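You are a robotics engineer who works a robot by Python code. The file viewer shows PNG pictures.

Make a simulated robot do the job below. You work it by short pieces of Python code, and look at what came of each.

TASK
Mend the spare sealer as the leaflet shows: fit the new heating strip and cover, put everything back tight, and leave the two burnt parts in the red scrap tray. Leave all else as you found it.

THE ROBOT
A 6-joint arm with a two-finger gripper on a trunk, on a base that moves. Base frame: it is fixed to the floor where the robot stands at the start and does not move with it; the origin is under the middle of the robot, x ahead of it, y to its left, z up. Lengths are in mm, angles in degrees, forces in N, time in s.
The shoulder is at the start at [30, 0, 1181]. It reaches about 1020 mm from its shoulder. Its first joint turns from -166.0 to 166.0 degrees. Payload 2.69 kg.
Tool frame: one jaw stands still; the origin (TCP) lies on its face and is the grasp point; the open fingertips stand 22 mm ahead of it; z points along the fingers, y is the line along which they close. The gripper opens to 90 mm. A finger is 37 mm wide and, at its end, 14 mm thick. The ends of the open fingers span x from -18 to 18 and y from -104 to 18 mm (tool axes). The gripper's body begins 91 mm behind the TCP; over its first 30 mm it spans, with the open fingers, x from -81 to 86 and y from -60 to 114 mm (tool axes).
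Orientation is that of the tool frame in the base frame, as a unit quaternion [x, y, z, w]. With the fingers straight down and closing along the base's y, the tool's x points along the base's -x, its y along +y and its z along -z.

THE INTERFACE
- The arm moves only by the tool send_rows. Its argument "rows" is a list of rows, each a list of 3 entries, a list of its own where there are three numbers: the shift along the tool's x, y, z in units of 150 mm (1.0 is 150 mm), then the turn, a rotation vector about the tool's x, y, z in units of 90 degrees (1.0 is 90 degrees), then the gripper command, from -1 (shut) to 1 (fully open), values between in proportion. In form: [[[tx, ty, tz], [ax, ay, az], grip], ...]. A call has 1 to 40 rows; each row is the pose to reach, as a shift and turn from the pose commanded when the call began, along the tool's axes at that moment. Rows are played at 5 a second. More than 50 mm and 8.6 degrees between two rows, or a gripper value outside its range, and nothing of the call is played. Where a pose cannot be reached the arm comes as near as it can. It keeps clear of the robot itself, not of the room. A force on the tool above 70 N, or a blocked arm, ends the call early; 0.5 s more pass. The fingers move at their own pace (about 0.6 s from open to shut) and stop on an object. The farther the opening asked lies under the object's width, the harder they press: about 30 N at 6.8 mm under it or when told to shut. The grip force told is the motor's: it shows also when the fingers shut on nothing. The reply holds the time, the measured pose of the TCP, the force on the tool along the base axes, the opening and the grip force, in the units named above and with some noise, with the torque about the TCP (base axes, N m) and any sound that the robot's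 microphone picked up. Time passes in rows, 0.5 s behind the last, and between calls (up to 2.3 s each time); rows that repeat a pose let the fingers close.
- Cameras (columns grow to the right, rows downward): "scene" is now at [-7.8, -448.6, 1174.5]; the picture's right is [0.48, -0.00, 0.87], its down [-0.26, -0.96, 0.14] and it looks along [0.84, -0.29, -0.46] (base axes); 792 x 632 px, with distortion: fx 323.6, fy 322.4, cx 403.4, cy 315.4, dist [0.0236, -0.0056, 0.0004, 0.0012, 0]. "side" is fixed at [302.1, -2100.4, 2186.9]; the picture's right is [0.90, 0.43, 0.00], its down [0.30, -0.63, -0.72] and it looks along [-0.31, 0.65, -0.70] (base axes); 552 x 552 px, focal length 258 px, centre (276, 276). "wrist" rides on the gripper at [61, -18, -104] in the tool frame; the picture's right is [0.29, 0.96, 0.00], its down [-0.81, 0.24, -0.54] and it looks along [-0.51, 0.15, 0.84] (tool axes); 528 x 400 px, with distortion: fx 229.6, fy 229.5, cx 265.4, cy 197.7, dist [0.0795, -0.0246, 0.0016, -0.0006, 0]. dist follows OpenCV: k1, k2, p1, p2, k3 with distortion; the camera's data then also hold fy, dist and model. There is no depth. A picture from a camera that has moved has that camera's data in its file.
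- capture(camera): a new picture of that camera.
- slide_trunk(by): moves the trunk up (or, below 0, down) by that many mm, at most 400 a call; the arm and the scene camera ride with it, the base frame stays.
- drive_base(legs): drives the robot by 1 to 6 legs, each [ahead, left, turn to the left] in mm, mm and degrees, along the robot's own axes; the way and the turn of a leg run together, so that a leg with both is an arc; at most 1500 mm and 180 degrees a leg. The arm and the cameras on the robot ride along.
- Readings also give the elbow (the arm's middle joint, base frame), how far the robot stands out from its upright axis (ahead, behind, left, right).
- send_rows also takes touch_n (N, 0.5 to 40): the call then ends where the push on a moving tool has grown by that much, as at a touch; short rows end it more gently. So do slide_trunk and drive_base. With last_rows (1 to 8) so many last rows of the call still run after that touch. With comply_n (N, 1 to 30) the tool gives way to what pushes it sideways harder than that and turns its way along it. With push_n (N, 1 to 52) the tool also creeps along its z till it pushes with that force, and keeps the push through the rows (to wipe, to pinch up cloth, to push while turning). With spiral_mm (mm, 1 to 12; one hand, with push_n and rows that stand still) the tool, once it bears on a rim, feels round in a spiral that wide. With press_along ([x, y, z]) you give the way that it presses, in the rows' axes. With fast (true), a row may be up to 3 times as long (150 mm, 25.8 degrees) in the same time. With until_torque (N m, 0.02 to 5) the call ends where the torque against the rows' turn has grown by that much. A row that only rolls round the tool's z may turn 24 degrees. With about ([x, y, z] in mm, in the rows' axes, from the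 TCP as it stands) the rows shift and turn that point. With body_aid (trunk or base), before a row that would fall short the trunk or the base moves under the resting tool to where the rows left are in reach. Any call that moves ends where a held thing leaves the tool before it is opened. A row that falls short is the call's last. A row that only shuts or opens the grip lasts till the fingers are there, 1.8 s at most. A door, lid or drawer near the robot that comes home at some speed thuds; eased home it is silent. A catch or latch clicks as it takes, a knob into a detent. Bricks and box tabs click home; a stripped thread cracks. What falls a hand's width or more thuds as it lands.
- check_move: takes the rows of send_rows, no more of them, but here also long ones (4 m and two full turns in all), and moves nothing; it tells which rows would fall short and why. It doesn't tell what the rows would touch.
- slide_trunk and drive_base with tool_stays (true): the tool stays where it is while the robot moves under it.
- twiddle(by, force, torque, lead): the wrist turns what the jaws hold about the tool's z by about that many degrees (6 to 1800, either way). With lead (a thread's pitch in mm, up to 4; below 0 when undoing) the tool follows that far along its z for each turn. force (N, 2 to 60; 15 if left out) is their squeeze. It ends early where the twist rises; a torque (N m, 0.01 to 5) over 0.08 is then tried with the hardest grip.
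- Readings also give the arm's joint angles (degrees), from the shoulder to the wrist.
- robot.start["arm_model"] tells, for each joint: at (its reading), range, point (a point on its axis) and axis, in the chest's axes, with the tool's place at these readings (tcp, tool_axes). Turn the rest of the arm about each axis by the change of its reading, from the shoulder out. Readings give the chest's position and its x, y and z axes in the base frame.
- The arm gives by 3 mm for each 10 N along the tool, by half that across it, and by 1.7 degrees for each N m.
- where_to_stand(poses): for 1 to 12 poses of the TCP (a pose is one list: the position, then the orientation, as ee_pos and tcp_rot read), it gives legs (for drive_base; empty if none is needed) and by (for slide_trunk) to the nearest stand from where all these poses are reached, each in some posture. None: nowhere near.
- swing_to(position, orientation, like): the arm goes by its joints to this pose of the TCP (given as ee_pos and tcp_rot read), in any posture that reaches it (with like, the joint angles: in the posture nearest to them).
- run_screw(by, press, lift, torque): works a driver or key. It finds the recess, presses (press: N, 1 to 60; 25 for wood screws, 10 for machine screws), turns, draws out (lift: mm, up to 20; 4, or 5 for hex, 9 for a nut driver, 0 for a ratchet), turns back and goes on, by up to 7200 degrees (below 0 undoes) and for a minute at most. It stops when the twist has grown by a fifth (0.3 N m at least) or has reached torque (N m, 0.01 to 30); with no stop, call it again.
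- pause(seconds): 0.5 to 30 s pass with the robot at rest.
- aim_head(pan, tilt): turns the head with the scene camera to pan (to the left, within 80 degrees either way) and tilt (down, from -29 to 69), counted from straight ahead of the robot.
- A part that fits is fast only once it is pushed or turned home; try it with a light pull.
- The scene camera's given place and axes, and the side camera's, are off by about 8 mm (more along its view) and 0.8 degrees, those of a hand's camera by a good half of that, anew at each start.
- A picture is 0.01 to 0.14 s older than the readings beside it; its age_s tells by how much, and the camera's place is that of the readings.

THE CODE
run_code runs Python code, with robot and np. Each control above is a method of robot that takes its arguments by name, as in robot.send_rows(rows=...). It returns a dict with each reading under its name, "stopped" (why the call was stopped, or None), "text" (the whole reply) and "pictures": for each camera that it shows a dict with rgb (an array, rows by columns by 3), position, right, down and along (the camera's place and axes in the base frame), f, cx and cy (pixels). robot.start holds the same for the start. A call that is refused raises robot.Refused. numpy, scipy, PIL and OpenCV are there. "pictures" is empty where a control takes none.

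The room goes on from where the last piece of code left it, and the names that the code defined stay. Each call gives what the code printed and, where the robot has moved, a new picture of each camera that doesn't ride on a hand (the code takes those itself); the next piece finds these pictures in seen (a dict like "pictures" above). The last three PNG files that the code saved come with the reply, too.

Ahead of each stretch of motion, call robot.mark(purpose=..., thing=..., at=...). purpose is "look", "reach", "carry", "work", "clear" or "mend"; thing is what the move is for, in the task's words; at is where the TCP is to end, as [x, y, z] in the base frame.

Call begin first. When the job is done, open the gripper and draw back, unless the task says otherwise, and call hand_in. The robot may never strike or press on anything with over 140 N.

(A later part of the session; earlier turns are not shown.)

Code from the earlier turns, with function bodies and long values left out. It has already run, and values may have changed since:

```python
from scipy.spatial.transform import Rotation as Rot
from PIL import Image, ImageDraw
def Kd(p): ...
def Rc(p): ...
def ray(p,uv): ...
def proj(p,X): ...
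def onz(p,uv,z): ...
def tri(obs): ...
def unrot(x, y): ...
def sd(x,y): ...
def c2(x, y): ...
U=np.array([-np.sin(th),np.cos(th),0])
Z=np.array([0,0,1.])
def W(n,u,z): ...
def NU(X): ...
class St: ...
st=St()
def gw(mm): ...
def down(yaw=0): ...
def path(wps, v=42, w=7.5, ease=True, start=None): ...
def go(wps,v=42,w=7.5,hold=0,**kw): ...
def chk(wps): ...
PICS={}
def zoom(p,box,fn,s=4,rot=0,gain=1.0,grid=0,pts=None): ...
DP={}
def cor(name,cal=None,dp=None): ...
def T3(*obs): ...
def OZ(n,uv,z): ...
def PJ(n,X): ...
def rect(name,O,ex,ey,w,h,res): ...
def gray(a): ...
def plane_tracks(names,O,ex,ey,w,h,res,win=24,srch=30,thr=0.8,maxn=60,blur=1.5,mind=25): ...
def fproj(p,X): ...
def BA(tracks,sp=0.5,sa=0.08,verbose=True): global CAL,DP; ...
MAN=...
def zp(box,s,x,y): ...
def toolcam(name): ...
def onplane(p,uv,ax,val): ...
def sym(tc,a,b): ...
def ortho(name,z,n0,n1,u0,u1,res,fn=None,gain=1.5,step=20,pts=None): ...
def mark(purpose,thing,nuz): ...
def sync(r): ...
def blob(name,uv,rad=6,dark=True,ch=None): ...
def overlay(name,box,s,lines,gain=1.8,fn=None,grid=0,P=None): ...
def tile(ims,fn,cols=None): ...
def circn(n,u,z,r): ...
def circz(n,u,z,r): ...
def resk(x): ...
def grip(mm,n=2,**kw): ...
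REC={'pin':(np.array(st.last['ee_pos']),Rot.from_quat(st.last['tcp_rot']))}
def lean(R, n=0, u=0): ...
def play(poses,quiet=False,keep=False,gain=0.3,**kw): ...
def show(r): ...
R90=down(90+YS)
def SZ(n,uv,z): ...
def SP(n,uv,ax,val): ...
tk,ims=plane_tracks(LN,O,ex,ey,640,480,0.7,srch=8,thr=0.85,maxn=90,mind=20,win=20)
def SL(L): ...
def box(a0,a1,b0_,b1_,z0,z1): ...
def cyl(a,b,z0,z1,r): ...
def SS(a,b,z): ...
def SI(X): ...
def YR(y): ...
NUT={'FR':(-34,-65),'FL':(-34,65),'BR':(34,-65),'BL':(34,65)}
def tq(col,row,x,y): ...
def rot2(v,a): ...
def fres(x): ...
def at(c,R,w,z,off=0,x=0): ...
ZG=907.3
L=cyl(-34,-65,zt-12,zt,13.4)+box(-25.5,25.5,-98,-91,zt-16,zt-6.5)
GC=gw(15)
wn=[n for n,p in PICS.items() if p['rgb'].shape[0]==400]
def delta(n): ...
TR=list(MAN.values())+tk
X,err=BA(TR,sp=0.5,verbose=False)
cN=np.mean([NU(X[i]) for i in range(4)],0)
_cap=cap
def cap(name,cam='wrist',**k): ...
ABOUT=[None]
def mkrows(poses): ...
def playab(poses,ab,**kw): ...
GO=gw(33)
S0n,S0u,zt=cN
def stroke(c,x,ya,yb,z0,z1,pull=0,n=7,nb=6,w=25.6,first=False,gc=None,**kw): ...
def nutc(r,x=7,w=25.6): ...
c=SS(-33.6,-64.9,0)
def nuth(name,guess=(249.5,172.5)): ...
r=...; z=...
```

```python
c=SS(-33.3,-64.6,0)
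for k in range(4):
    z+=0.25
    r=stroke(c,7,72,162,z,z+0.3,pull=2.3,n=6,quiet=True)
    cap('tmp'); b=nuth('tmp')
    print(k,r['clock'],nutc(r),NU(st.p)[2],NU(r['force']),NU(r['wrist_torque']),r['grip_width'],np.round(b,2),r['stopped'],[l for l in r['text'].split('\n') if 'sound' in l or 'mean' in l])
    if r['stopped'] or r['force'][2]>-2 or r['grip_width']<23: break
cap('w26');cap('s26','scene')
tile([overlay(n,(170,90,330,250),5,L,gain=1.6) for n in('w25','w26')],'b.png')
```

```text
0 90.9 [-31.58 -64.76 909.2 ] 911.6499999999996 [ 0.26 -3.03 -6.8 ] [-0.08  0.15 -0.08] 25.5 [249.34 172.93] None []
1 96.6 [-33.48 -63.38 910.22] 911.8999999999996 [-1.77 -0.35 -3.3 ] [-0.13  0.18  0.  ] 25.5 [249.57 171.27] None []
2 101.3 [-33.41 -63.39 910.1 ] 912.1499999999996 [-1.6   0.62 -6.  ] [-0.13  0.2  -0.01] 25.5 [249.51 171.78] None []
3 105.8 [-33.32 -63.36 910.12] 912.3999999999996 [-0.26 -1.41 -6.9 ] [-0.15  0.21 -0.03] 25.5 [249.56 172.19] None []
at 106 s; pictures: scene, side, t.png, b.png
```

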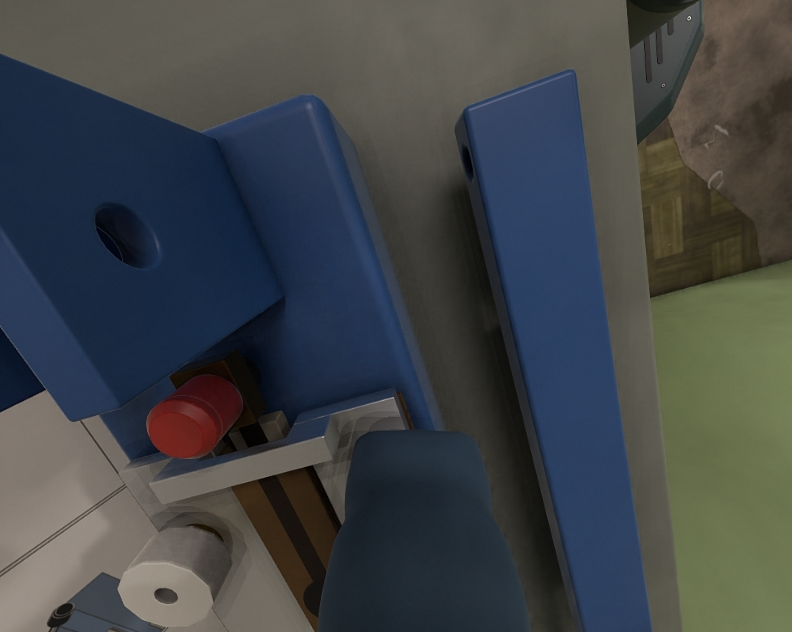

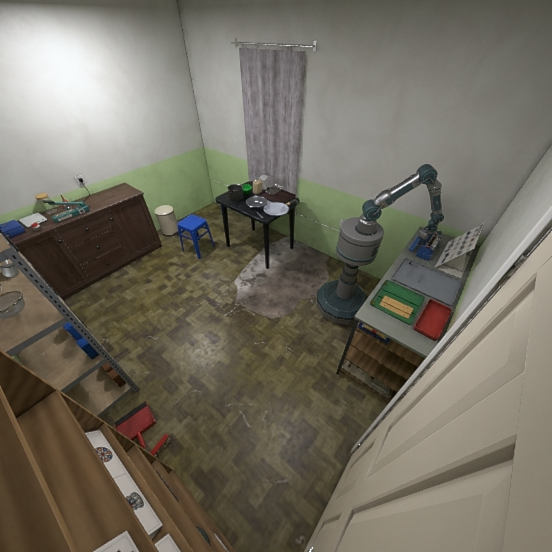

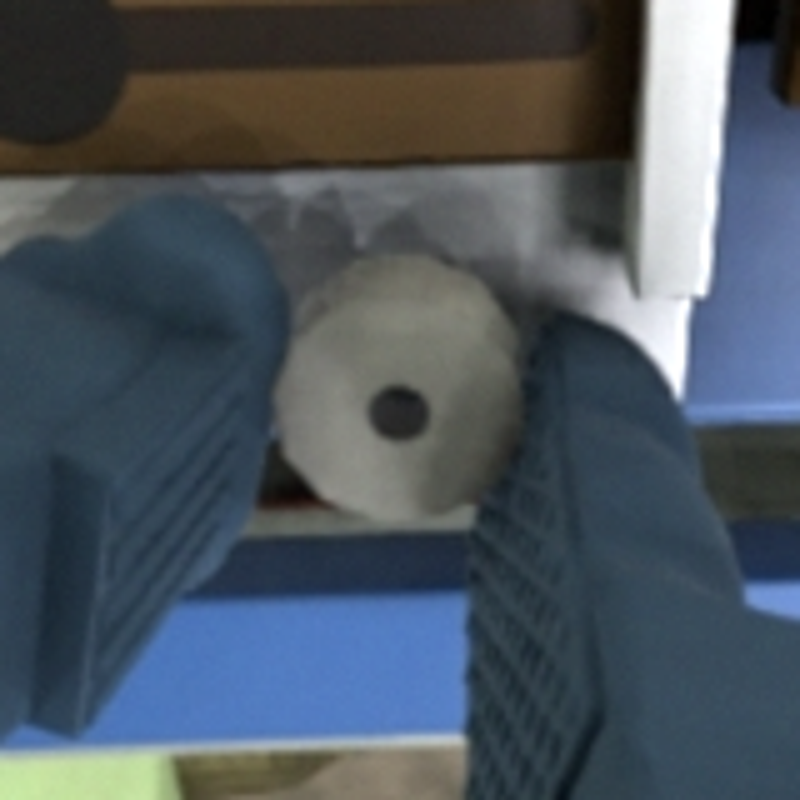

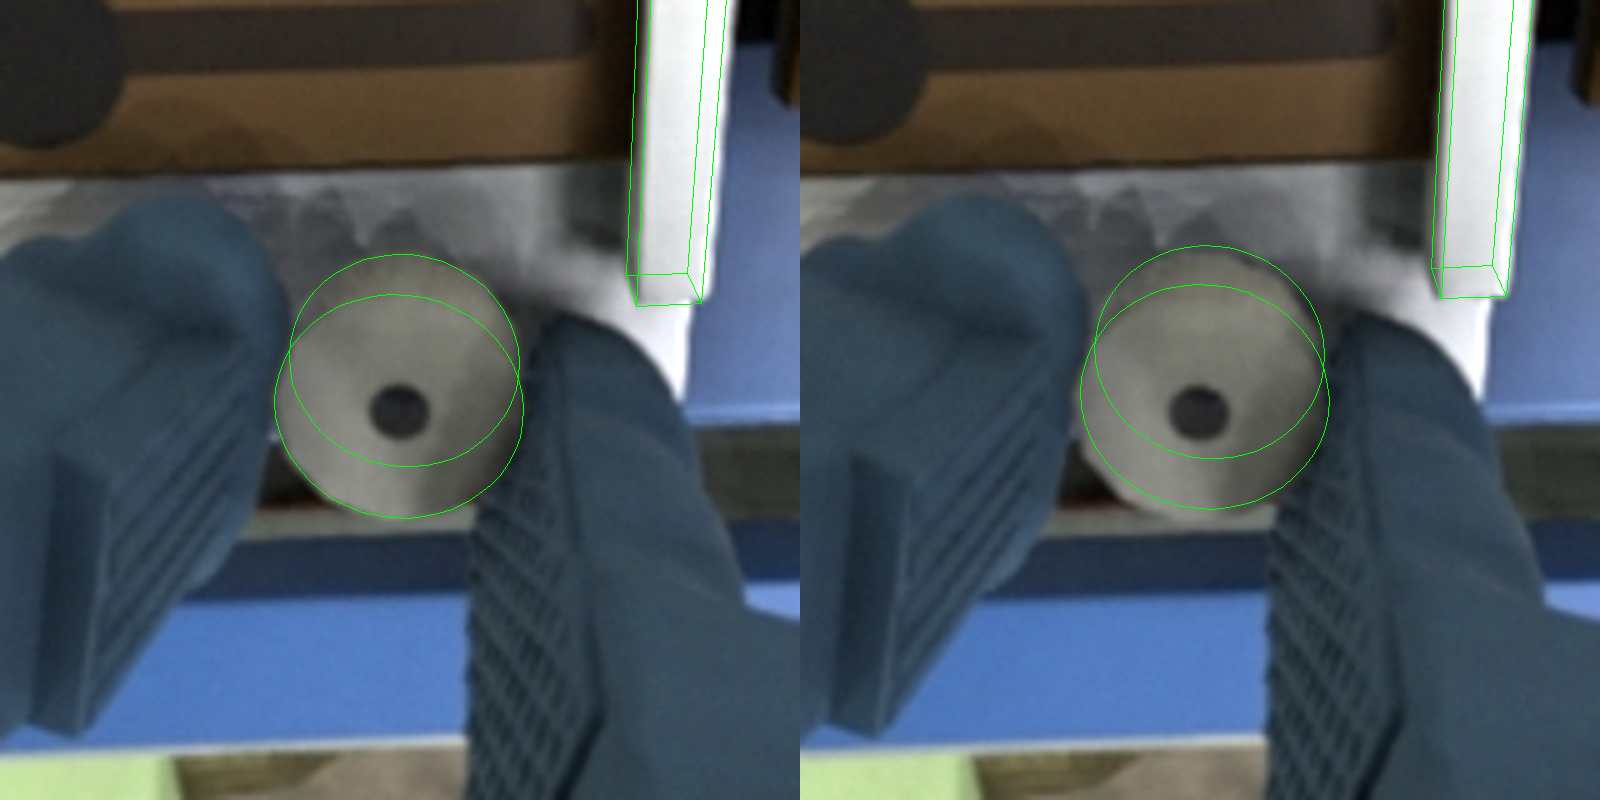

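```python
turns=2.5
for k in range(6):
    z+=0.3
    r=stroke(c,7,72,162,z,z+0.3,pull=2.3,n=6,nb=5,quiet=True); turns+=.25
    cap('tmp'); b=nuth('tmp')
    print(turns,r['clock'],nutc(r),NU(st.p)[2].round(1),NU(r['force']),NU(r['wrist_torque']),r['grip_width'],np.round(b,2),r['stopped'],[l for l in r['text'].split('\n') if 'sound' in l or 'mean' in l])
    if r['stopped'] or r['force'][2]>-2 or r['grip_width']<23: break
cap('w27');cap('s27','scene')
def overlay(name,box,s,lines,gain=1.8,fn=None,grid=0,P=None):
    im=zoom(PICS[name],box,'/tmp/t.png',s=s,gain=gain,grid=grid); d=ImageDraw.Draw(im)
    for L in lines:
        q=PJ(name,L) if P is None else proj(P,np.array(L)); q=[((x-box[0]+.5)*s,(y-box[1]+.5)*s) for x,y in q]
        if len(q)==1: d.ellipse([q[0][0]-2,q[0][1]-2,q[0][0]+2,q[0][1]+2],fill=(0,255,0))
        else: d.line(q,fill=(0,255,0),width=1)
    if fn: im.save(fn)
    return im
def zoom(p,box,fn,s=4,rot=0,gain=1.0,grid=0,pts=None):
    a=np.clip(p['rgb'].astype(float)*gain,0,255).astype(np.uint8)
    im=Image.fromarray(a).crop(box); im=im.resize((im.width*s,im.height*s),Image.BICUBIC)
    d=ImageDraw.Draw(im)
    if grid:
        for x in range((box[0]//grid+1)*grid,box[2],grid):
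            X=(x-box[0]+.5)*s; d.line([(X,0),(X,8)],fill='yellow'); d.text((X+2,8),str(x),fill='yellow')
        for y in range((box[1]//grid+1)*grid,box[3],grid):
            Y=(y-box[1]+.5)*s; d.line([(0,Y),(8,Y)],fill='yellow'); d.text((10,Y-5),str(y),fill='yellow')
    if pts is not None:
        for q in pts:
            X=(q[0]-box[0]+.5)*s;Y=(q[1]-box[1]+.5)*s; d.ellipse([X-2,Y-2,X+2,Y+2],fill=(0,255,0))
    if rot: im=im.rotate(rot,expand=True)
    if fn and not fn.startswith('/tmp'): im.save(fn)
    return im
tile([overlay(n,(170,90,330,250),4,L,gain=1.6) for n in('w26','w27')],'b.png')
```

```text
2.75 110.3 [-32.5  -64.11 910.62] 912.7 [-4.44  0.82 -1.9 ] [-0.05  0.19  0.07] 25.5 [249.57 171.63] None []
at 110 s; pictures: scene, side, b.png
```

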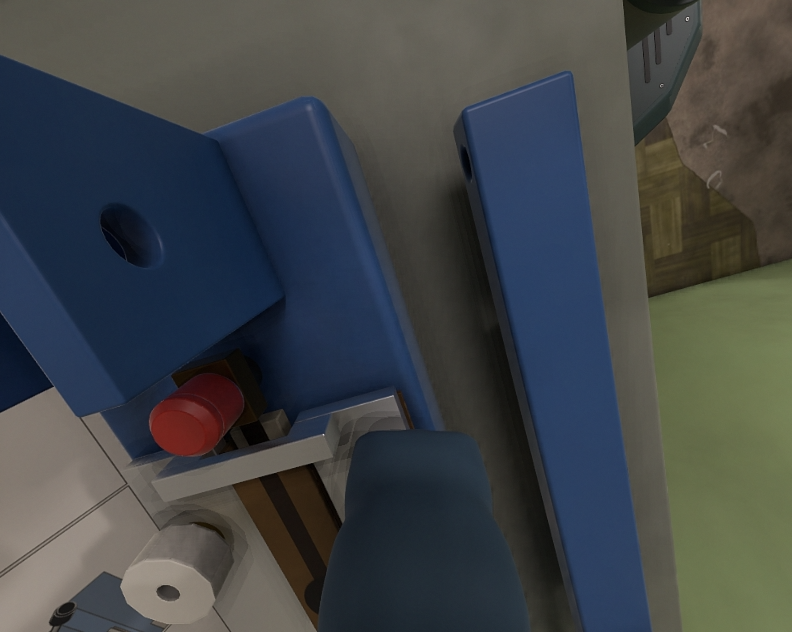

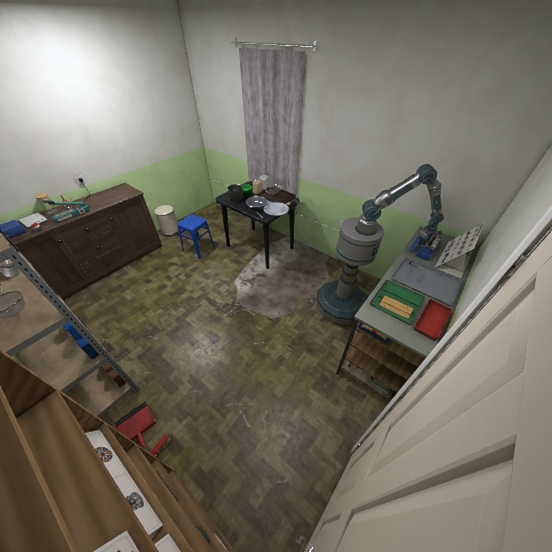

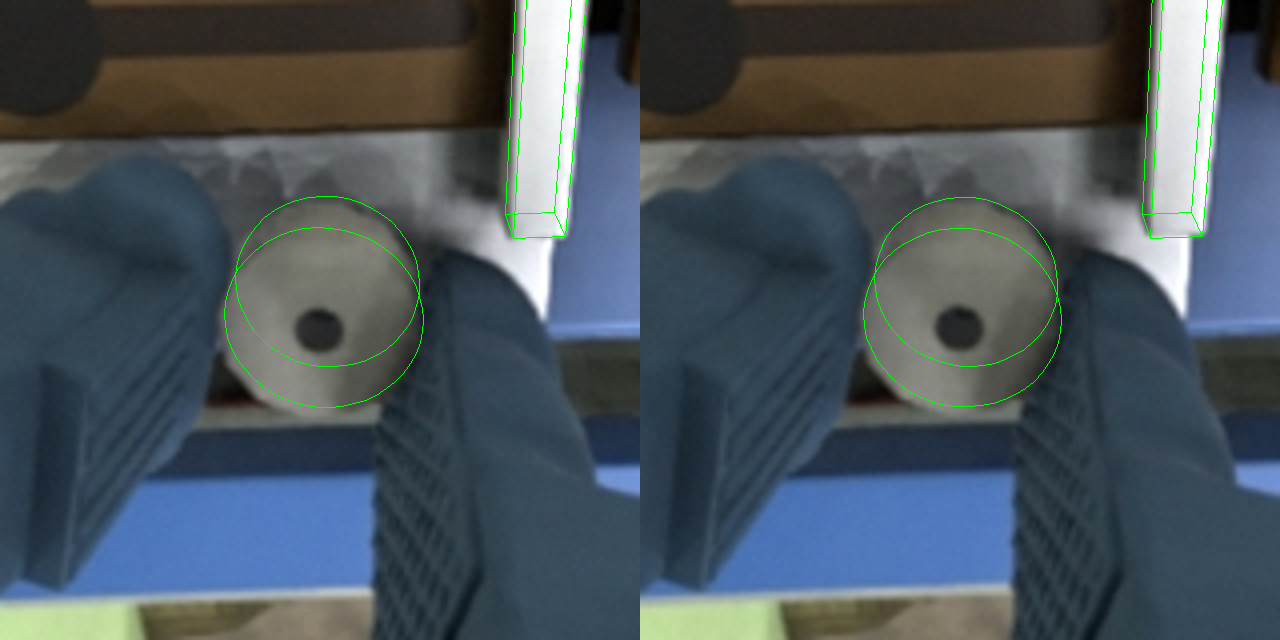

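```python
def rep(r,x=7):
    print(turns,r['clock'],nutc(r,x),NU(st.p)[2].round(1),NU(r['force']),NU(r['wrist_torque']),r['grip_width'],r['stopped'],[l for l in r['text'].split('\n') if 'sound' in l or 'mean' in l])
for k in range(6):
    z+=0.28
    r=stroke(c,7,72,162,z,z+0.3,pull=3.0,n=6,nb=5,quiet=True); turns+=.25
    rep(r)
    if r['stopped'] or r['force'][2]>-2.2 or r['grip_width']<23: break
cap('w28');cap('s28','scene'); print(nuth('w28'))
tile([overlay(n,(170,90,330,250),4,L,gain=1.6) for n in('w27','w28')],'b.png')
```

```text
3.0 115.2 [-32.54 -63.51 914.52] 913.7 [-1.19  0.21  1.6 ] [0.02 0.04 0.02] 25.5 None []
(249.61883534766912, 171.03594412180192)
at 115 s; pictures: scene, side, b.png
```

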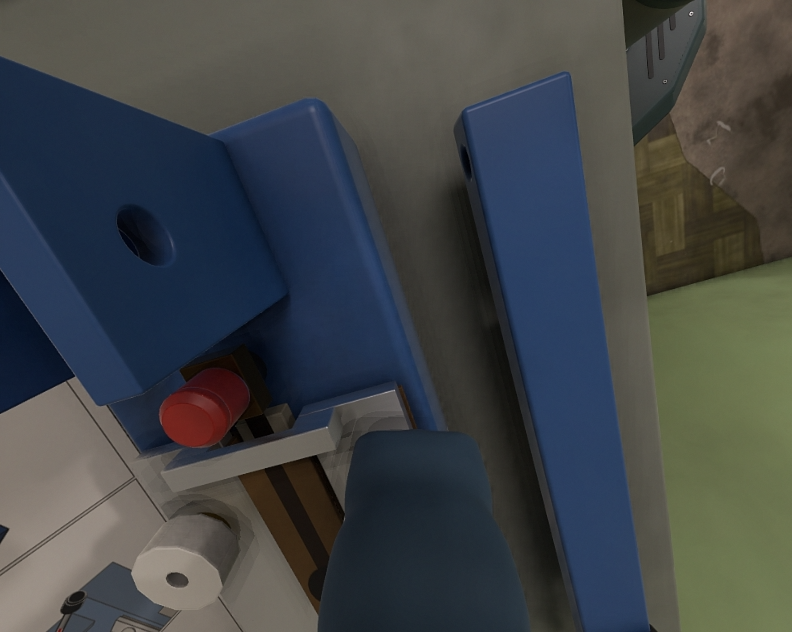

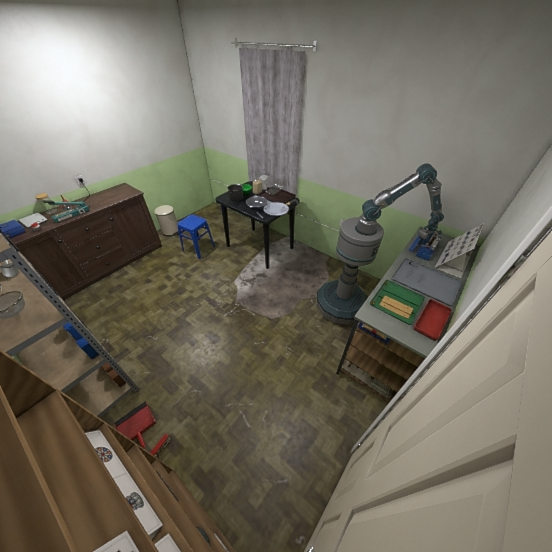

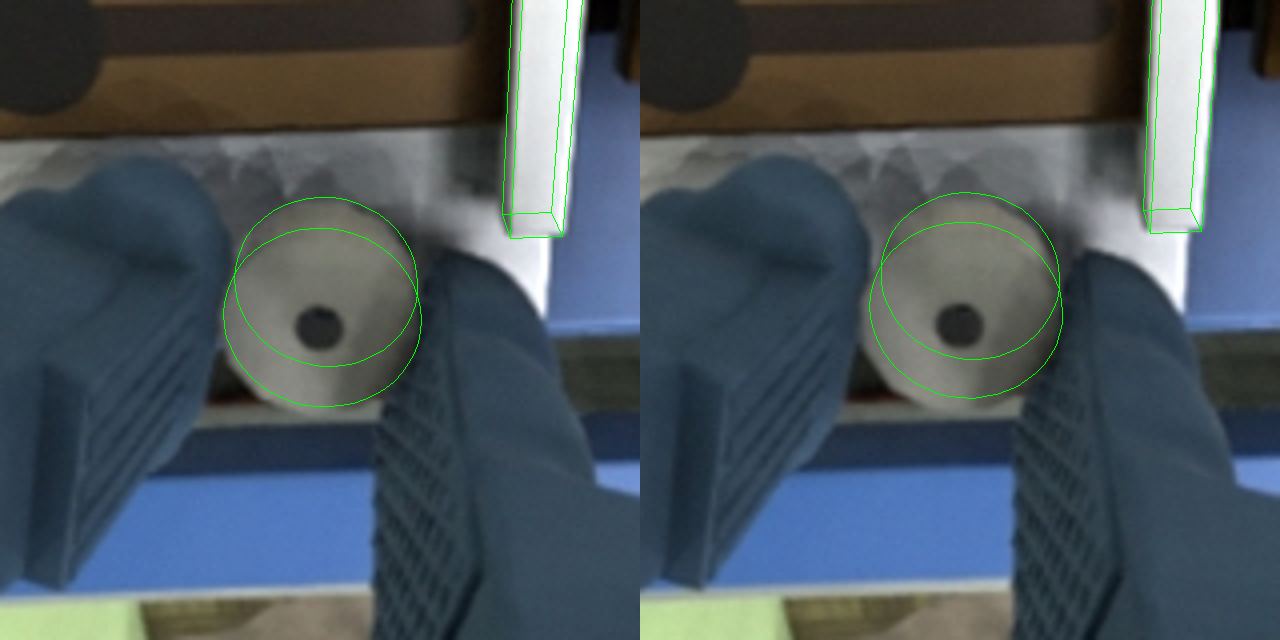

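```python
def lift(dz,v=6,touch=8):
    return go([(st.p+Z*dz,st.R)],v=v,touch_n=touch,keep=True)
PARK={'FR':(664,-160),'BR':(664,-206),'FL':(664,-252),'BL':(664,-298)}
def setdown(zmin,v=2.0,touch=3.0):
    p=st.p.copy(); p[2]=zmin
    return go([(p,st.R)],v=v,touch_n=touch)
def release(w,up=30,off=2.5,then=None,v=30):
    p=st.p.copy(); R=st.R; back=R.apply([0,off,0])
    ps=[(p,R,gw(w)),(p+back+Z*0.5,R,gw(w))]
    ps+=path([(p+back+Z*up,R)]+(then or []),v=v,start=ps[-1])
    return play(ps)
cp=W(*PARK['FR'],0)
mark('carry','white nut, front right',NU(at(cp,R90,25.6,851,0,7)))
r=lift(16)
cap('w29');cap('s29','scene')
if not r['stopped']:
    r=go([(W(660,110,962),YR(150)),(W(648,-20,962),YR(115)),(at(cp,R90,25.6,905,0,7)+15*U,R90),(at(cp,R90,25.6,858,0,7),R90)])
    r=setdown(845)
    cap('w30');cap('s30','scene')
tile([overlay(n,(170,90,330,250),4,[],gain=1.6) for n in('w29','w30')],'b.png')
```

```text
t 116.3 nuz [681.61 137.94 928.  ] cmd [680.08 137.88 929.68] yaw 162.2 lean n 0.12 u 0.23 F [ 0.14  0.24 -1.  ] T [-0.01  0.04  0.  ] w 25.5 ff 29.9
t 119.8 nuz [ 652.17 -152.71  855.6 ] cmd [ 651.46 -152.97  857.28] yaw 90.2 lean n -0.25 u 0.05 F [ 1.12  0.08 -0.6 ] T [ 0.05 -0.01  0.  ] w 25.5 ff 29.8
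t 121.8 nuz [ 652.43 -152.54  847.6 ] cmd [ 651.46 -152.97  847.6 ] yaw 90.3 lean n -0.09 u 0.07 F [ 0.42 -0.82 -0.3 ] T [ 0.   -0.02  0.02] w 25.5 ff 30.3
   >> stopped in row 7: the force on the tool changed by as much as was asked; the commanded pose now lies on the row's line, as far along as the tool got
at 122 s; pictures: scene, side, b.png
```

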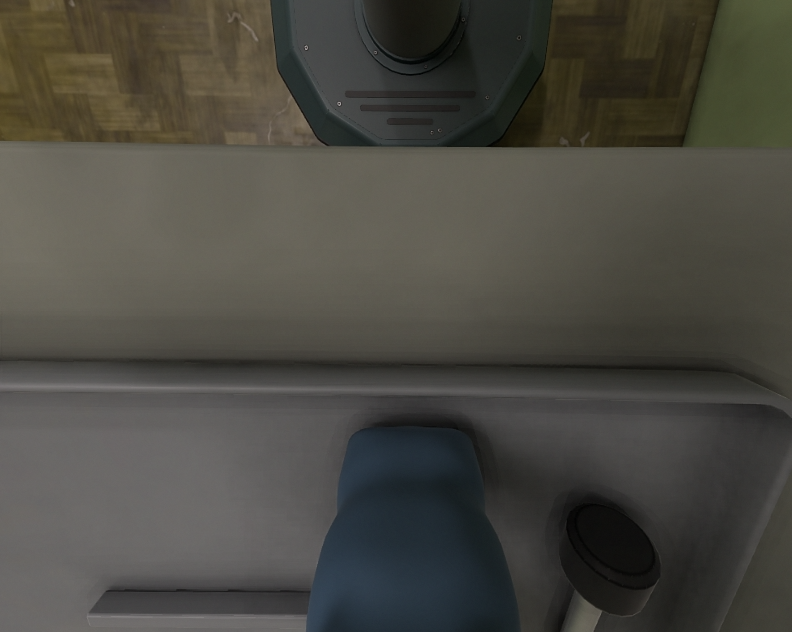

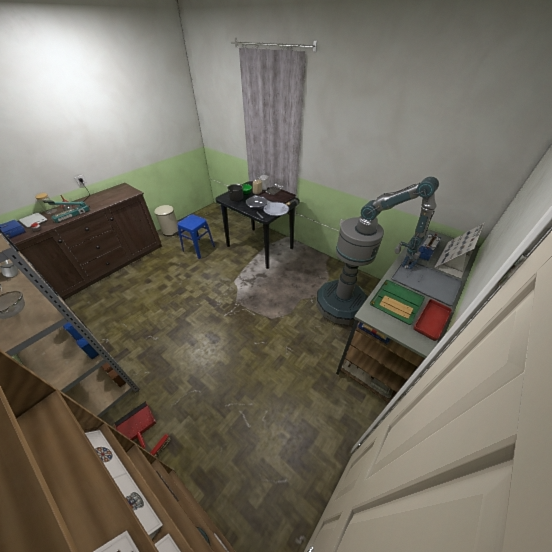

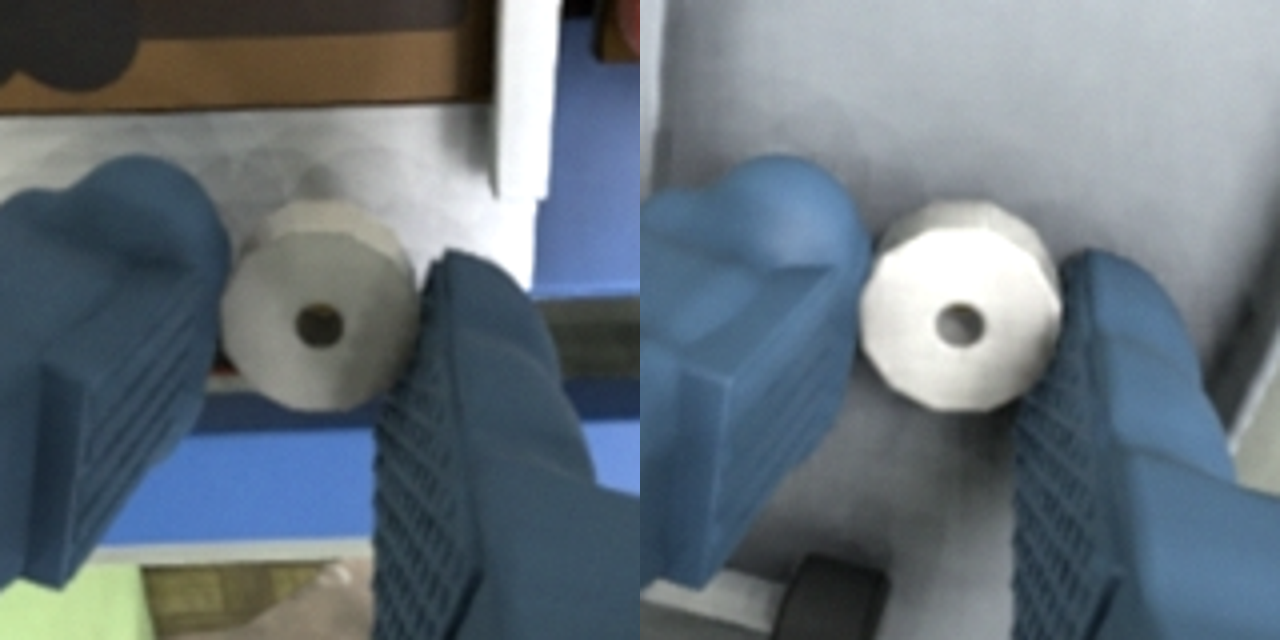

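```python
NUTP={'FR':(7,72,162),'BL':(-7,72,162),'BR':(7,18,108),'FL':(-7,18,108)}
def nutcen(k): return SS(NUT[k][0]+0.3,NUT[k][1]+0.2,0)
def approach_nut(k,zg,via):
    x,ya,yb=NUTP[k]; c=nutcen(k); Ra=YR(ya)
    return via+[(at(c,Ra,25.6,948,3.5,x),Ra,GO)]
def descend_nut(k,zg):
    x,ya,yb=NUTP[k]; c=nutcen(k); Ra=YR(ya)
    return go([(at(c,Ra,25.6,zg+4,3.2,x),Ra,GO),(at(c,Ra,25.6,zg,2.8,x),Ra,GO)],v=12,touch_n=8)
REC['park_FR']=(np.array(st.last['ee_pos']),Rot.from_quat(st.last['tcp_rot']))
mark('clear','white nut, front right',NU(st.p+Z*40))
r=release(33,up=35)
cap('w31');cap('s31','scene')
k='BR'; x,ya,yb=NUTP[k]; c=nutcen(k)
mark('reach','white nut, back right',NU(at(c,YR(ya),25.6,908,0,x)))
r=go(approach_nut(k,908.2,[(W(665,-90,955),YR(78)),(W(720,60,972),YR(40))]))
cap('w32');cap('s32','scene')
L=cyl(34,-65,zt-12,zt,13.4)+box(-25.5,25.5,-98,-91,zt-16,zt-6.5)
tile([overlay('w31',(170,90,330,250),4,[],gain=1.3),overlay('w32',(170,90,330,250),4,L,gain=1.3)],'b.png')
b=blob('w32',PJ('w32',NU(SS(34,-65,zt)))[0],7); print(SZ('w32',b,zt))
```

```text
t 123.2 nuz [ 648.99 -153.22  883.  ] cmd [ 648.97 -153.05  882.72] yaw 90.2 lean n -0.09 u 0.07 F [0.22 0.37 0.5 ] T [-0.02 -0.01 -0.02] w 32.4 ff 0.1
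t 126.1 nuz [758.38 167.05 948.5 ] cmd [759.33 166.21 948.15] yaw 18.5 lean n 0.15 u 0.28 F [ 0.07  0.95 -1.  ] T [-0.01  0.02  0.  ] w 32.4 ff 0.0
[ 34.18 -65.11 899.1 ]
at 126 s; pictures: scene, side, b.png
```

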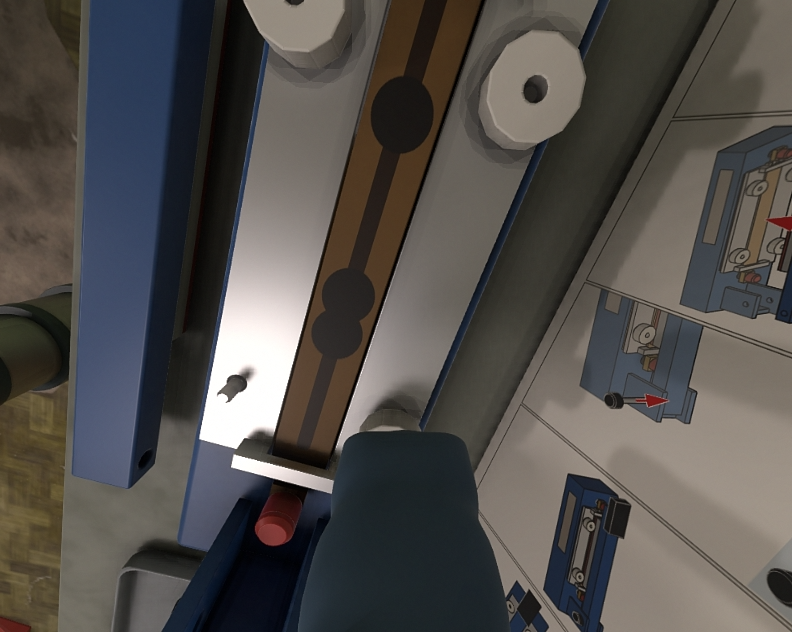

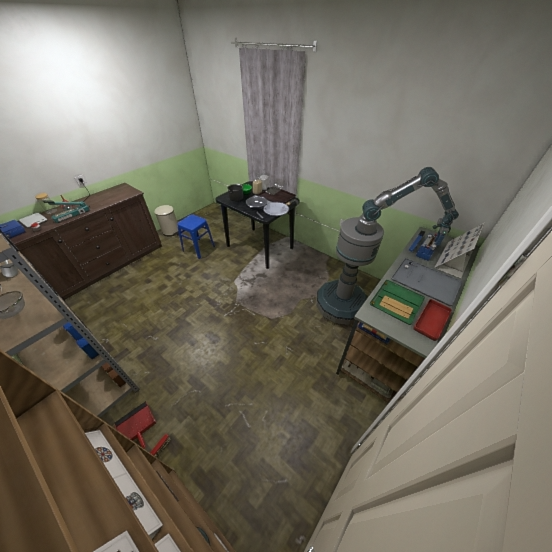

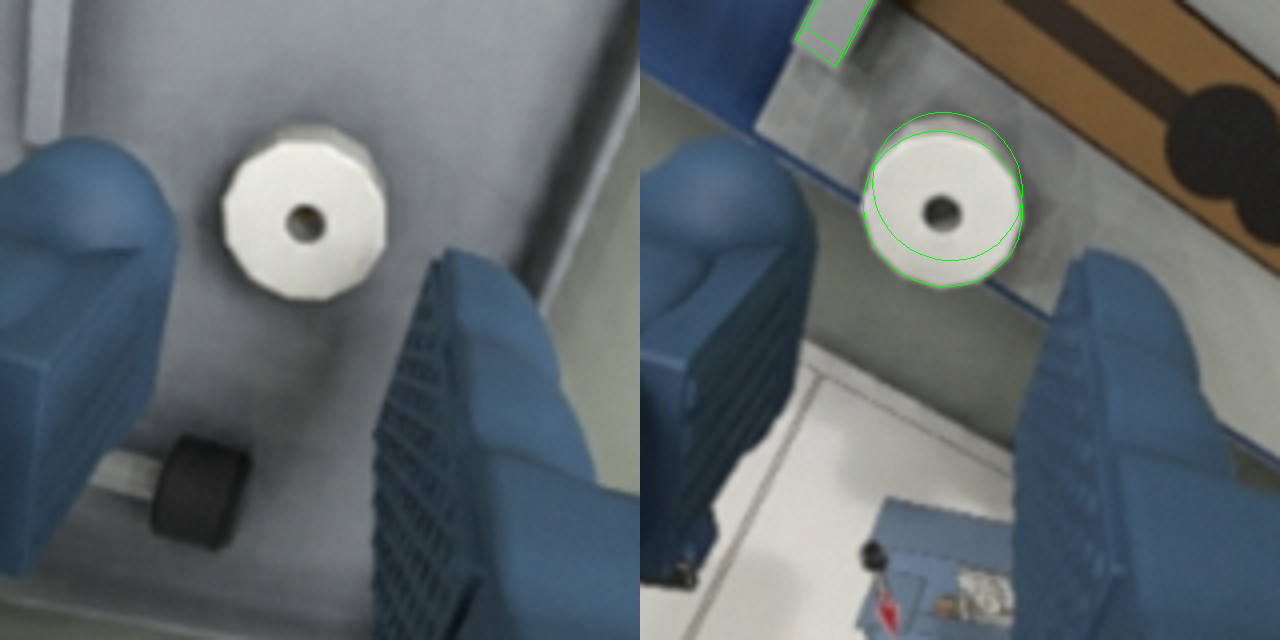

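```python
def loosen(k,zg):
    global turns
    x,ya,yb=NUTP[k]; c=nutcen(k)
    r=descend_nut(k,zg)
    if r['stopped']: return False
    mark('work','white nut '+k,NU(at(c,YR(yb),25.6,zg+3,0,x)))
    r=play([(at(c,YR(ya),25.6,zg,0.3,x),YR(ya),GO),(at(c,YR(ya),25.6,zg,0,x),YR(ya),GC),(at(c,YR(ya),25.6,zg,0,x),YR(ya),GC)],keep=True)
    print(nutc(r,x))
    if abs(r['grip_width']-25.6)>1.5 or np.linalg.norm(r['force'])>9: return False
    ys=[ya+3,ya+8]+list(np.linspace(ya+8,yb,11)[1:])
    r=play([(at(c,YR(y),25.6,zg+0.25*(y-ya)/90,0,x),YR(y),GC) for y in ys],keep=True,until_torque=0.8,quiet=True); turns=.25; rep(r,x)
    return not r['stopped']
def spin_off(k,zg,i0=1,i1=16):
    global turns
    x,ya,yb=NUTP[k]; c=nutcen(k)
    for i in range(i0,i1):
        z=zg+0.25*i; pull=3.0 if i>=10 else 0.0
        r=stroke(c,x,ya,yb,z,z+0.25,pull=pull,n=6,nb=5,quiet=True); turns=(i+1)/4; rep(r,x)
        if r['stopped'] or r['grip_width']<23 or np.linalg.norm(r['force'][:2])>10: return 'bad'
        if pull and r['force'][2]>-2.2 and r['ee_pos'][2]>st.p[2]-1.6: return 'free'
    return 'more'
if loosen('BR',908.2):
    cap('w33');cap('s33','scene')
    print(spin_off('BR',908.2))
cap('w34');cap('s34','scene')
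tile([overlay(n,(170,90,330,250),4,L,gain=1.4) for n in('w33','w34') if n in PICS],'b.png')
```

```text
t 128.8 nuz [760.42 166.34 909.6 ] cmd [760.1  165.54 908.62] yaw 18.5 lean n 0.08 u 0.14 F [-0.2   0.36 -0.4 ] T [-0.01  0.01  0.01] w 32.4 ff 0.1
t 129.6 nuz [762.51 162.23 909.2 ] cmd [760.84 162.53 908.2 ] yaw 18.2 lean n -0.21 u 0.30 F [0.84 1.56 1.1 ] T [0.25 0.08 0.03] w 24.8 ff 29.8
[ 35.93 -65.11 909.13]
0.25 132.4 [ 34.3  -63.44 909.29] 908.4 [ 1.93  2.15 -0.6 ] [-0.06  0.2   0.01] 24.8 None []
0.5 136.4 [ 34.07 -66.32 908.53] 908.7 [-0.34 -0.71  2.2 ] [-0.04  0.25  0.01] 24.8 None []
0.75 140.5 [ 34.39 -63.87 908.86] 909.0 [-0.06  1.84  0.4 ] [0.1  0.24 0.01] 24.8 None []
1.0 144.4 [ 34.9  -65.08 910.26] 909.2 [ 1.35  2.   -0.8 ] [-0.06  0.27  0.01] 24.8 None []
1.25 148.2 [ 35.82 -65.88 910.84] 909.4 [ 3.53 -2.09  2.1 ] [-0.06  0.26 -0.04] 24.8 None []
1.5 152.5 [ 35.85 -65.12 910.15] 909.7 [ 0.27 -0.24  1.7 ] [ 0.05  0.23 -0.02] 24.8 None []
1.75 156.6 [ 35.73 -64.65 909.92] 910.0 [ 0.6   0.46 -0.1 ] [0.06 0.15 0.04] 24.8 None []
2.0 160.8 [ 34.26 -63.62 911.06] 910.2 [-0.19  3.15  1.6 ] [0.13 0.06 0.01] 24.8 None []
2.25 165.1 [ 35.45 -65.69 911.06] 910.4 [-1.37  2.13  1.4 ] [-0.03 -0.02  0.01] 24.9 None []
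2.5 169.1 [ 34.86 -64.02 910.87] 910.7 [-2.31  4.16  1.8 ] [0.14 0.19 0.06] 25.1 None []
2.75 173.6 [ 34.42 -65.16 911.25] 914.0 [ 1.45  3.99 -8.  ] [0.15 0.27 0.06] 25.1 None []
3.0 178.2 [ 35.54 -64.27 912.42] 914.2 [-1.31  3.48 -6.2 ] [0.12 0.11 0.01] 25.1 None []
3.25 183.4 [ 34.84 -64.52 914.93] 914.4 [ 0.12  0.34 -0.4 ] [-0.   -0.02  0.01] 25.1 None []
free
at 183 s; pictures: scene, side, b.png
```

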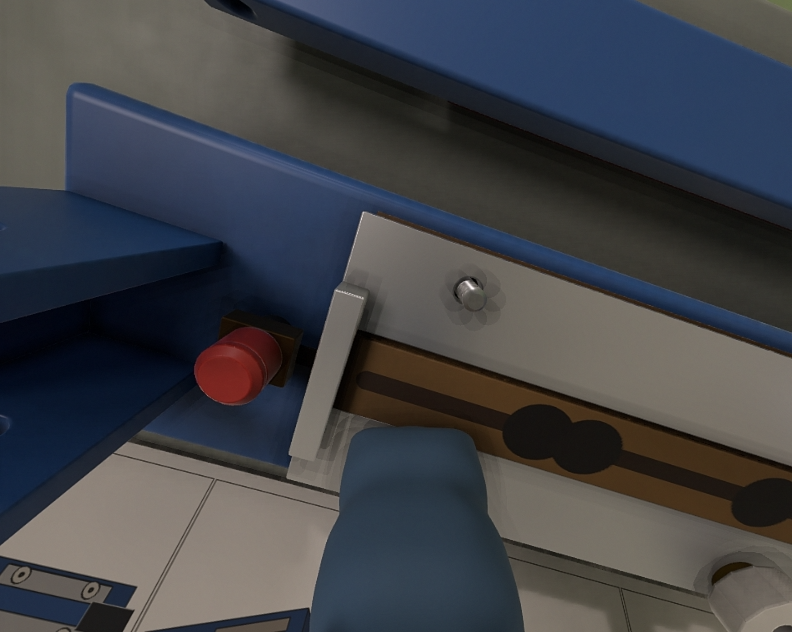

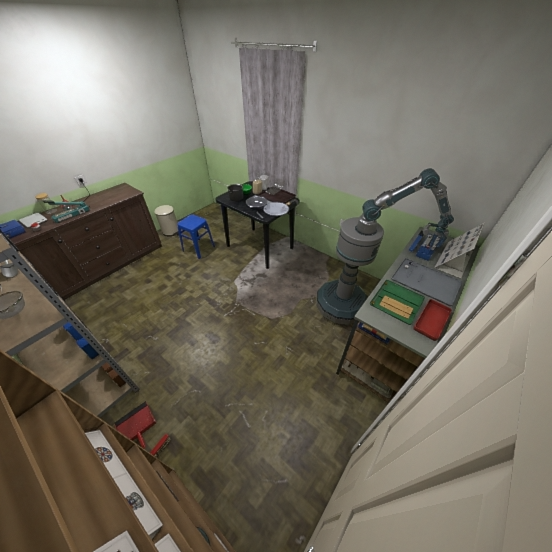

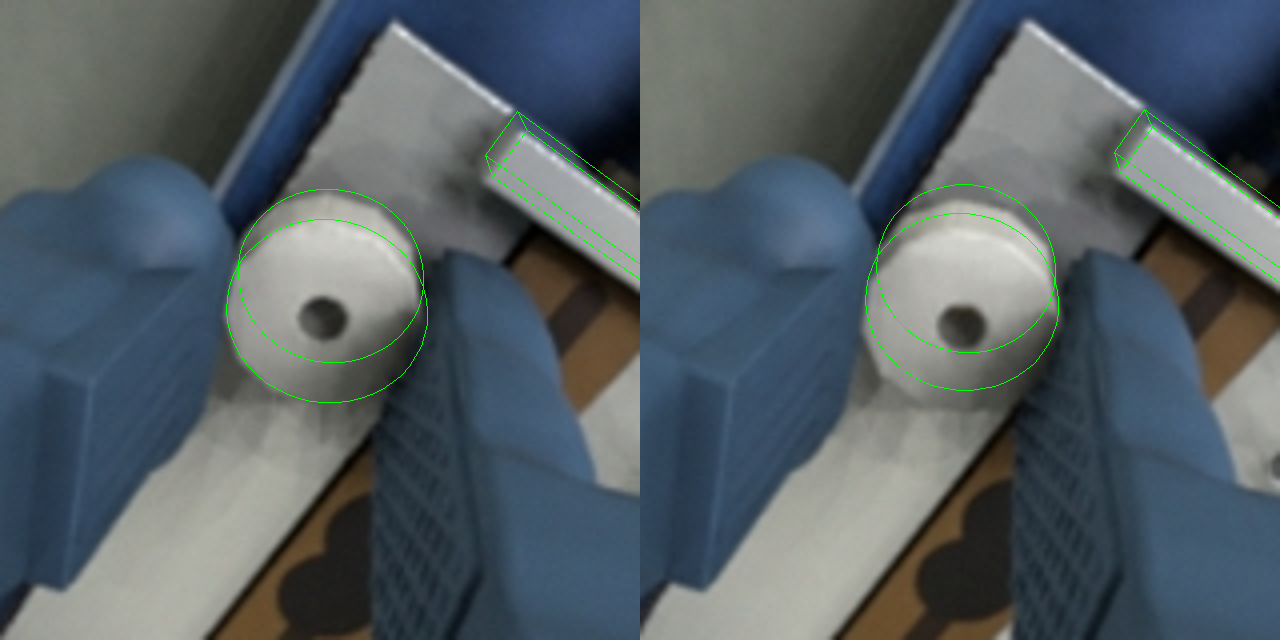

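```python
def park_nut(k,label):
    x,ya,yb=NUTP[k]; cp=W(*PARK[k],0)
    mark('carry',label,NU(at(cp,R90,25.6,848,0,x)))
    r=lift(14,v=7)
    if r['stopped']: return False
    p=NU(st.p); ym=(yb+90)/2
    wps=[(W(p[0]-6,p[1]-12,958),YR(yb+(90-yb)*.1))]
    wps+=[(W(668,10,964),YR(ym)),(at(cp,R90,25.6,905,0,x)+20*U,R90),(at(cp,R90,25.6,853.5,0,x),R90)]
    r=go(wps)
    r=setdown(843)
    REC['park_'+k]=(np.array(r['ee_pos']),Rot.from_quat(r['tcp_rot']))
    return bool(r['stopped']) and r['grip_width']>23
if park_nut('BR','white nut, back right'):
    mark('clear','white nut, back right',NU(st.p+Z*40))
    r=release(33,up=35)
    cap('w35');cap('s35','scene')
    k='FL'; x,ya,yb=NUTP[k]; c=nutcen(k)
    mark('reach','white nut, front left',NU(at(c,YR(ya),25.6,907.3,0,x)))
    r=go(approach_nut(k,907.3,[(W(655,-110,955),YR(80)),(W(672,100,972),YR(50))]))
    cap('w36');cap('s36','scene')
    L=cyl(-34,65,zt-12,zt,13.4)+box(-25.5,25.5,91,98,zt-16,zt-6.5)
    tile([overlay('w35',(170,90,330,250),4,[],gain=1.3),overlay('w36',(170,90,330,250),4,L,gain=1.3)],'b.png')
    b=blob('w36',PJ('w36',NU(SS(-34,65,zt)))[0],7); print(SZ('w36',b,zt))
```

```text
t 184.6 nuz [744.5  149.55 929.9 ] cmd [743.88 150.79 928.45] yaw 108.3 lean n 0.00 u 0.00 F [0.68 0.17 0.5 ] T [0.03 0.06 0.  ] w 25.1 ff 29.6
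t 188.2 nuz [ 651.71 -199.18  852.  ] cmd [ 651.32 -199.11  853.05] yaw 90.4 lean n 0.04 u -0.32 F [-0.34  0.53 -0.8 ] T [ 0.   -0.02  0.01] w 25.1 ff 30.3
t 189.8 nuz [ 650.99 -199.99  847.5 ] cmd [ 651.32 -199.11  847.5 ] yaw 90.4 lean n 0.04 u -0.32 F [-0.24  0.14  0.2 ] T [-0.    0.01 -0.01] w 25.1 ff 30.6
   >> stopped in row 5: the force on the tool changed by as much as was asked; the commanded pose now lies on the row's line, as far along as the tool got
t 191.2 nuz [ 648.81 -200.34  883.2 ] cmd [ 648.82 -199.49  882.71] yaw 90.4 lean n 0.04 u -0.32 F [ 1.12  0.08 -0.1 ] T [ 0.02 -0.01 -0.06] w 33.3 ff 0.1
t 195.2 nuz [678.32 288.66 950.3 ] cmd [677.84 290.31 948.69] yaw 18.3 lean n 0.09 u 0.50 F [-0.1  0.8  0.8] T [0.01 0.   0.03] w 33.3 ff 0.1
[-33.18  64.86 899.1 ]
at 195 s; pictures: scene, side, b.png
```

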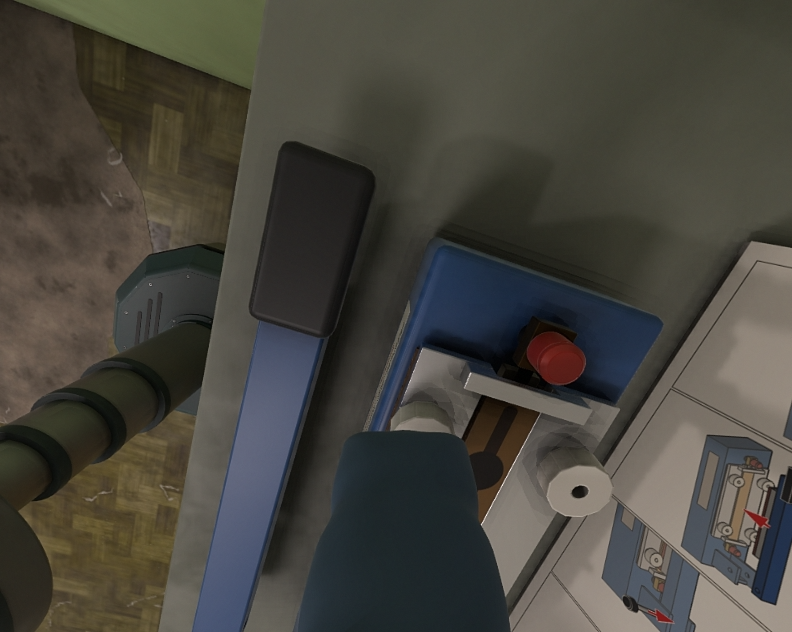

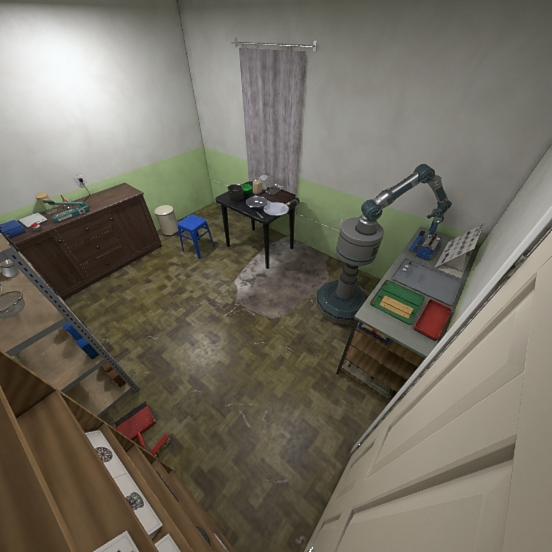

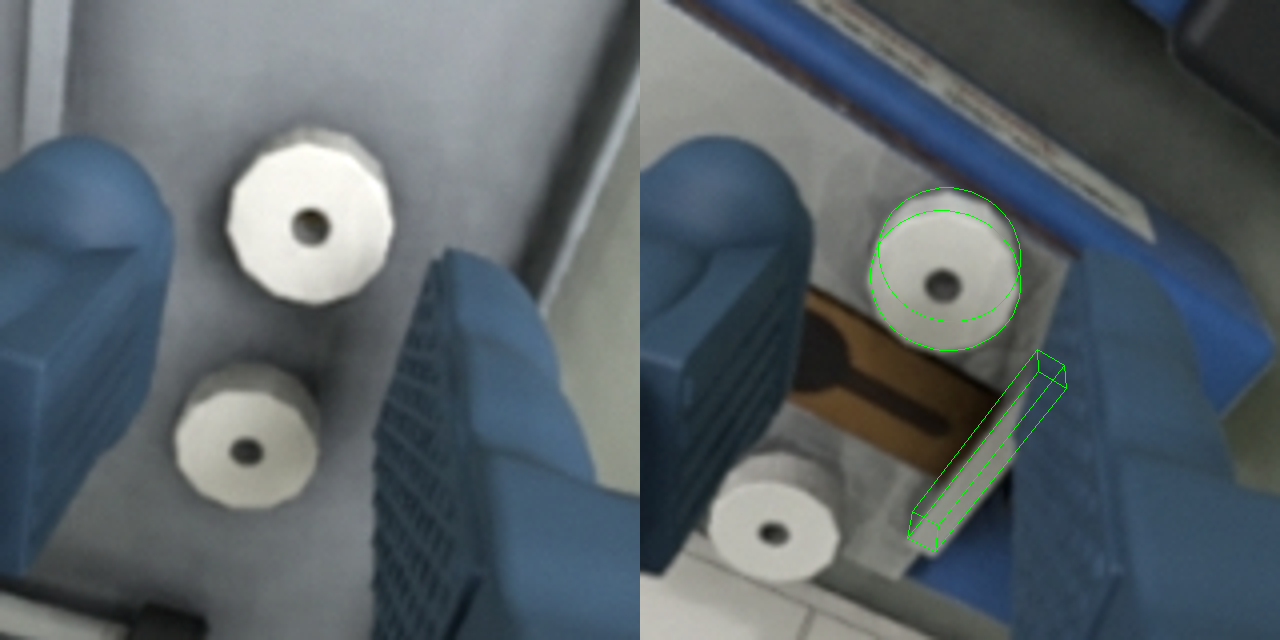

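```python
def spin_off(k,zg,i0=1,i1=16):
    global turns
    x,ya,yb=NUTP[k]; c=nutcen(k)
    for i in range(i0,i1):
        z=zg+0.28*i; pull=3.0 if i>=11 else 0.0
        r=stroke(c,x,ya,yb,z,z+0.3,pull=pull,n=6,nb=5,quiet=True); turns=(i+1)/4; rep(r,x)
        if r['stopped'] or r['grip_width']<23 or np.linalg.norm(r['force'][:2])>10: return 'bad'
        if pull and r['force'][2]>-2.2 and r['ee_pos'][2]>st.p[2]-1.6: return 'free'
    return 'more'
if loosen('FL',907.0):
    cap('w37')
    print(spin_off('FL',907.0))
cap('w38');cap('s38','scene')
tile([overlay(n,(170,90,330,250),4,L,gain=1.4) for n in('w37','w38') if n in PICS],'b.png')
```

```text
t 197.2 nuz [677.87 291.23 909.1 ] cmd [677.86 290.62 907.63] yaw 18.3 lean n 0.01 u 0.36 F [-0.11 -1.16 -0.1 ] T [0.04 0.   0.03] w 33.3 ff 0.0
t 198.3 nuz [678.46 286.94 908.4 ] cmd [678.74 287.7  907.  ] yaw 18.3 lean n -0.03 u 0.11 F [-0.85  0.5   1.4 ] T [0.13 0.09 0.06] w 25.1 ff 30.2
[-34.    64.44 908.37]
0.25 201.1 [-32.81  65.28 908.79] 907.2 [2.22 1.81 1.3 ] [-0.03  0.2  -0.02] 25.1 None []
0.5 205.3 [-32.7   65.14 908.32] 907.6 [-0.25 -2.23  0.  ] [ 0.08 -0.05  0.01] 25.1 None []
0.75 209.4 [-32.75  65.26 909.05] 907.9 [ 0.28 -1.48 -1.1 ] [-0.    0.16  0.  ] 25.1 None []
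1.0 213.2 [-32.92  65.6  908.27] 908.1 [1.44 2.85 1.4 ] [0.07 0.19 0.01] 25.1 None []
1.25 217.1 [-32.78  65.36 909.11] 908.4 [-1.09 -0.18 -0.2 ] [ 0.01 -0.03  0.04] 24.9 None []
1.5 221.4 [-33.34  67.33 909.23] 908.7 [-1.08  1.79 -0.7 ] [-0.04  0.26  0.02] 25.1 None []
1.75 225.2 [-33.18  64.41 910.29] 909.0 [ 3.09 -1.58  0.9 ] [-0.07  0.03 -0.04] 24.7 None []
2.0 229.3 [-32.67  66.12 909.56] 909.3 [0.8  3.72 0.4 ] [0.04 0.24 0.04] 25.3 None []
2.25 233.4 [-33.44  65.59 909.36] 909.5 [-2.8   2.48  0.2 ] [ 0.04 -0.04  0.05] 24.5 None []
2.5 237.3 [-33.22  65.95 910.06] 909.8 [-0.12  3.27  0.5 ] [ 0.06 -0.   -0.01] 24.5 None []
2.75 241.8 [-33.4   66.56 909.37] 910.1 [1.54 5.66 1.2 ] [ 0.03 -0.04 -0.02] 25.3 None []
3.0 246.7 [-32.76  64.52 911.46] 913.4 [ 4.49 -0.19 -4.8 ] [-0.1   0.17 -0.04] 25.3 None []
3.25 251.4 [-32.56  65.72 914.97] 913.7 [-1.47  1.69 -0.4 ] [-0.    0.04  0.04] 25.3 None []
free
at 251 s; pictures: scene, side, b.png
```

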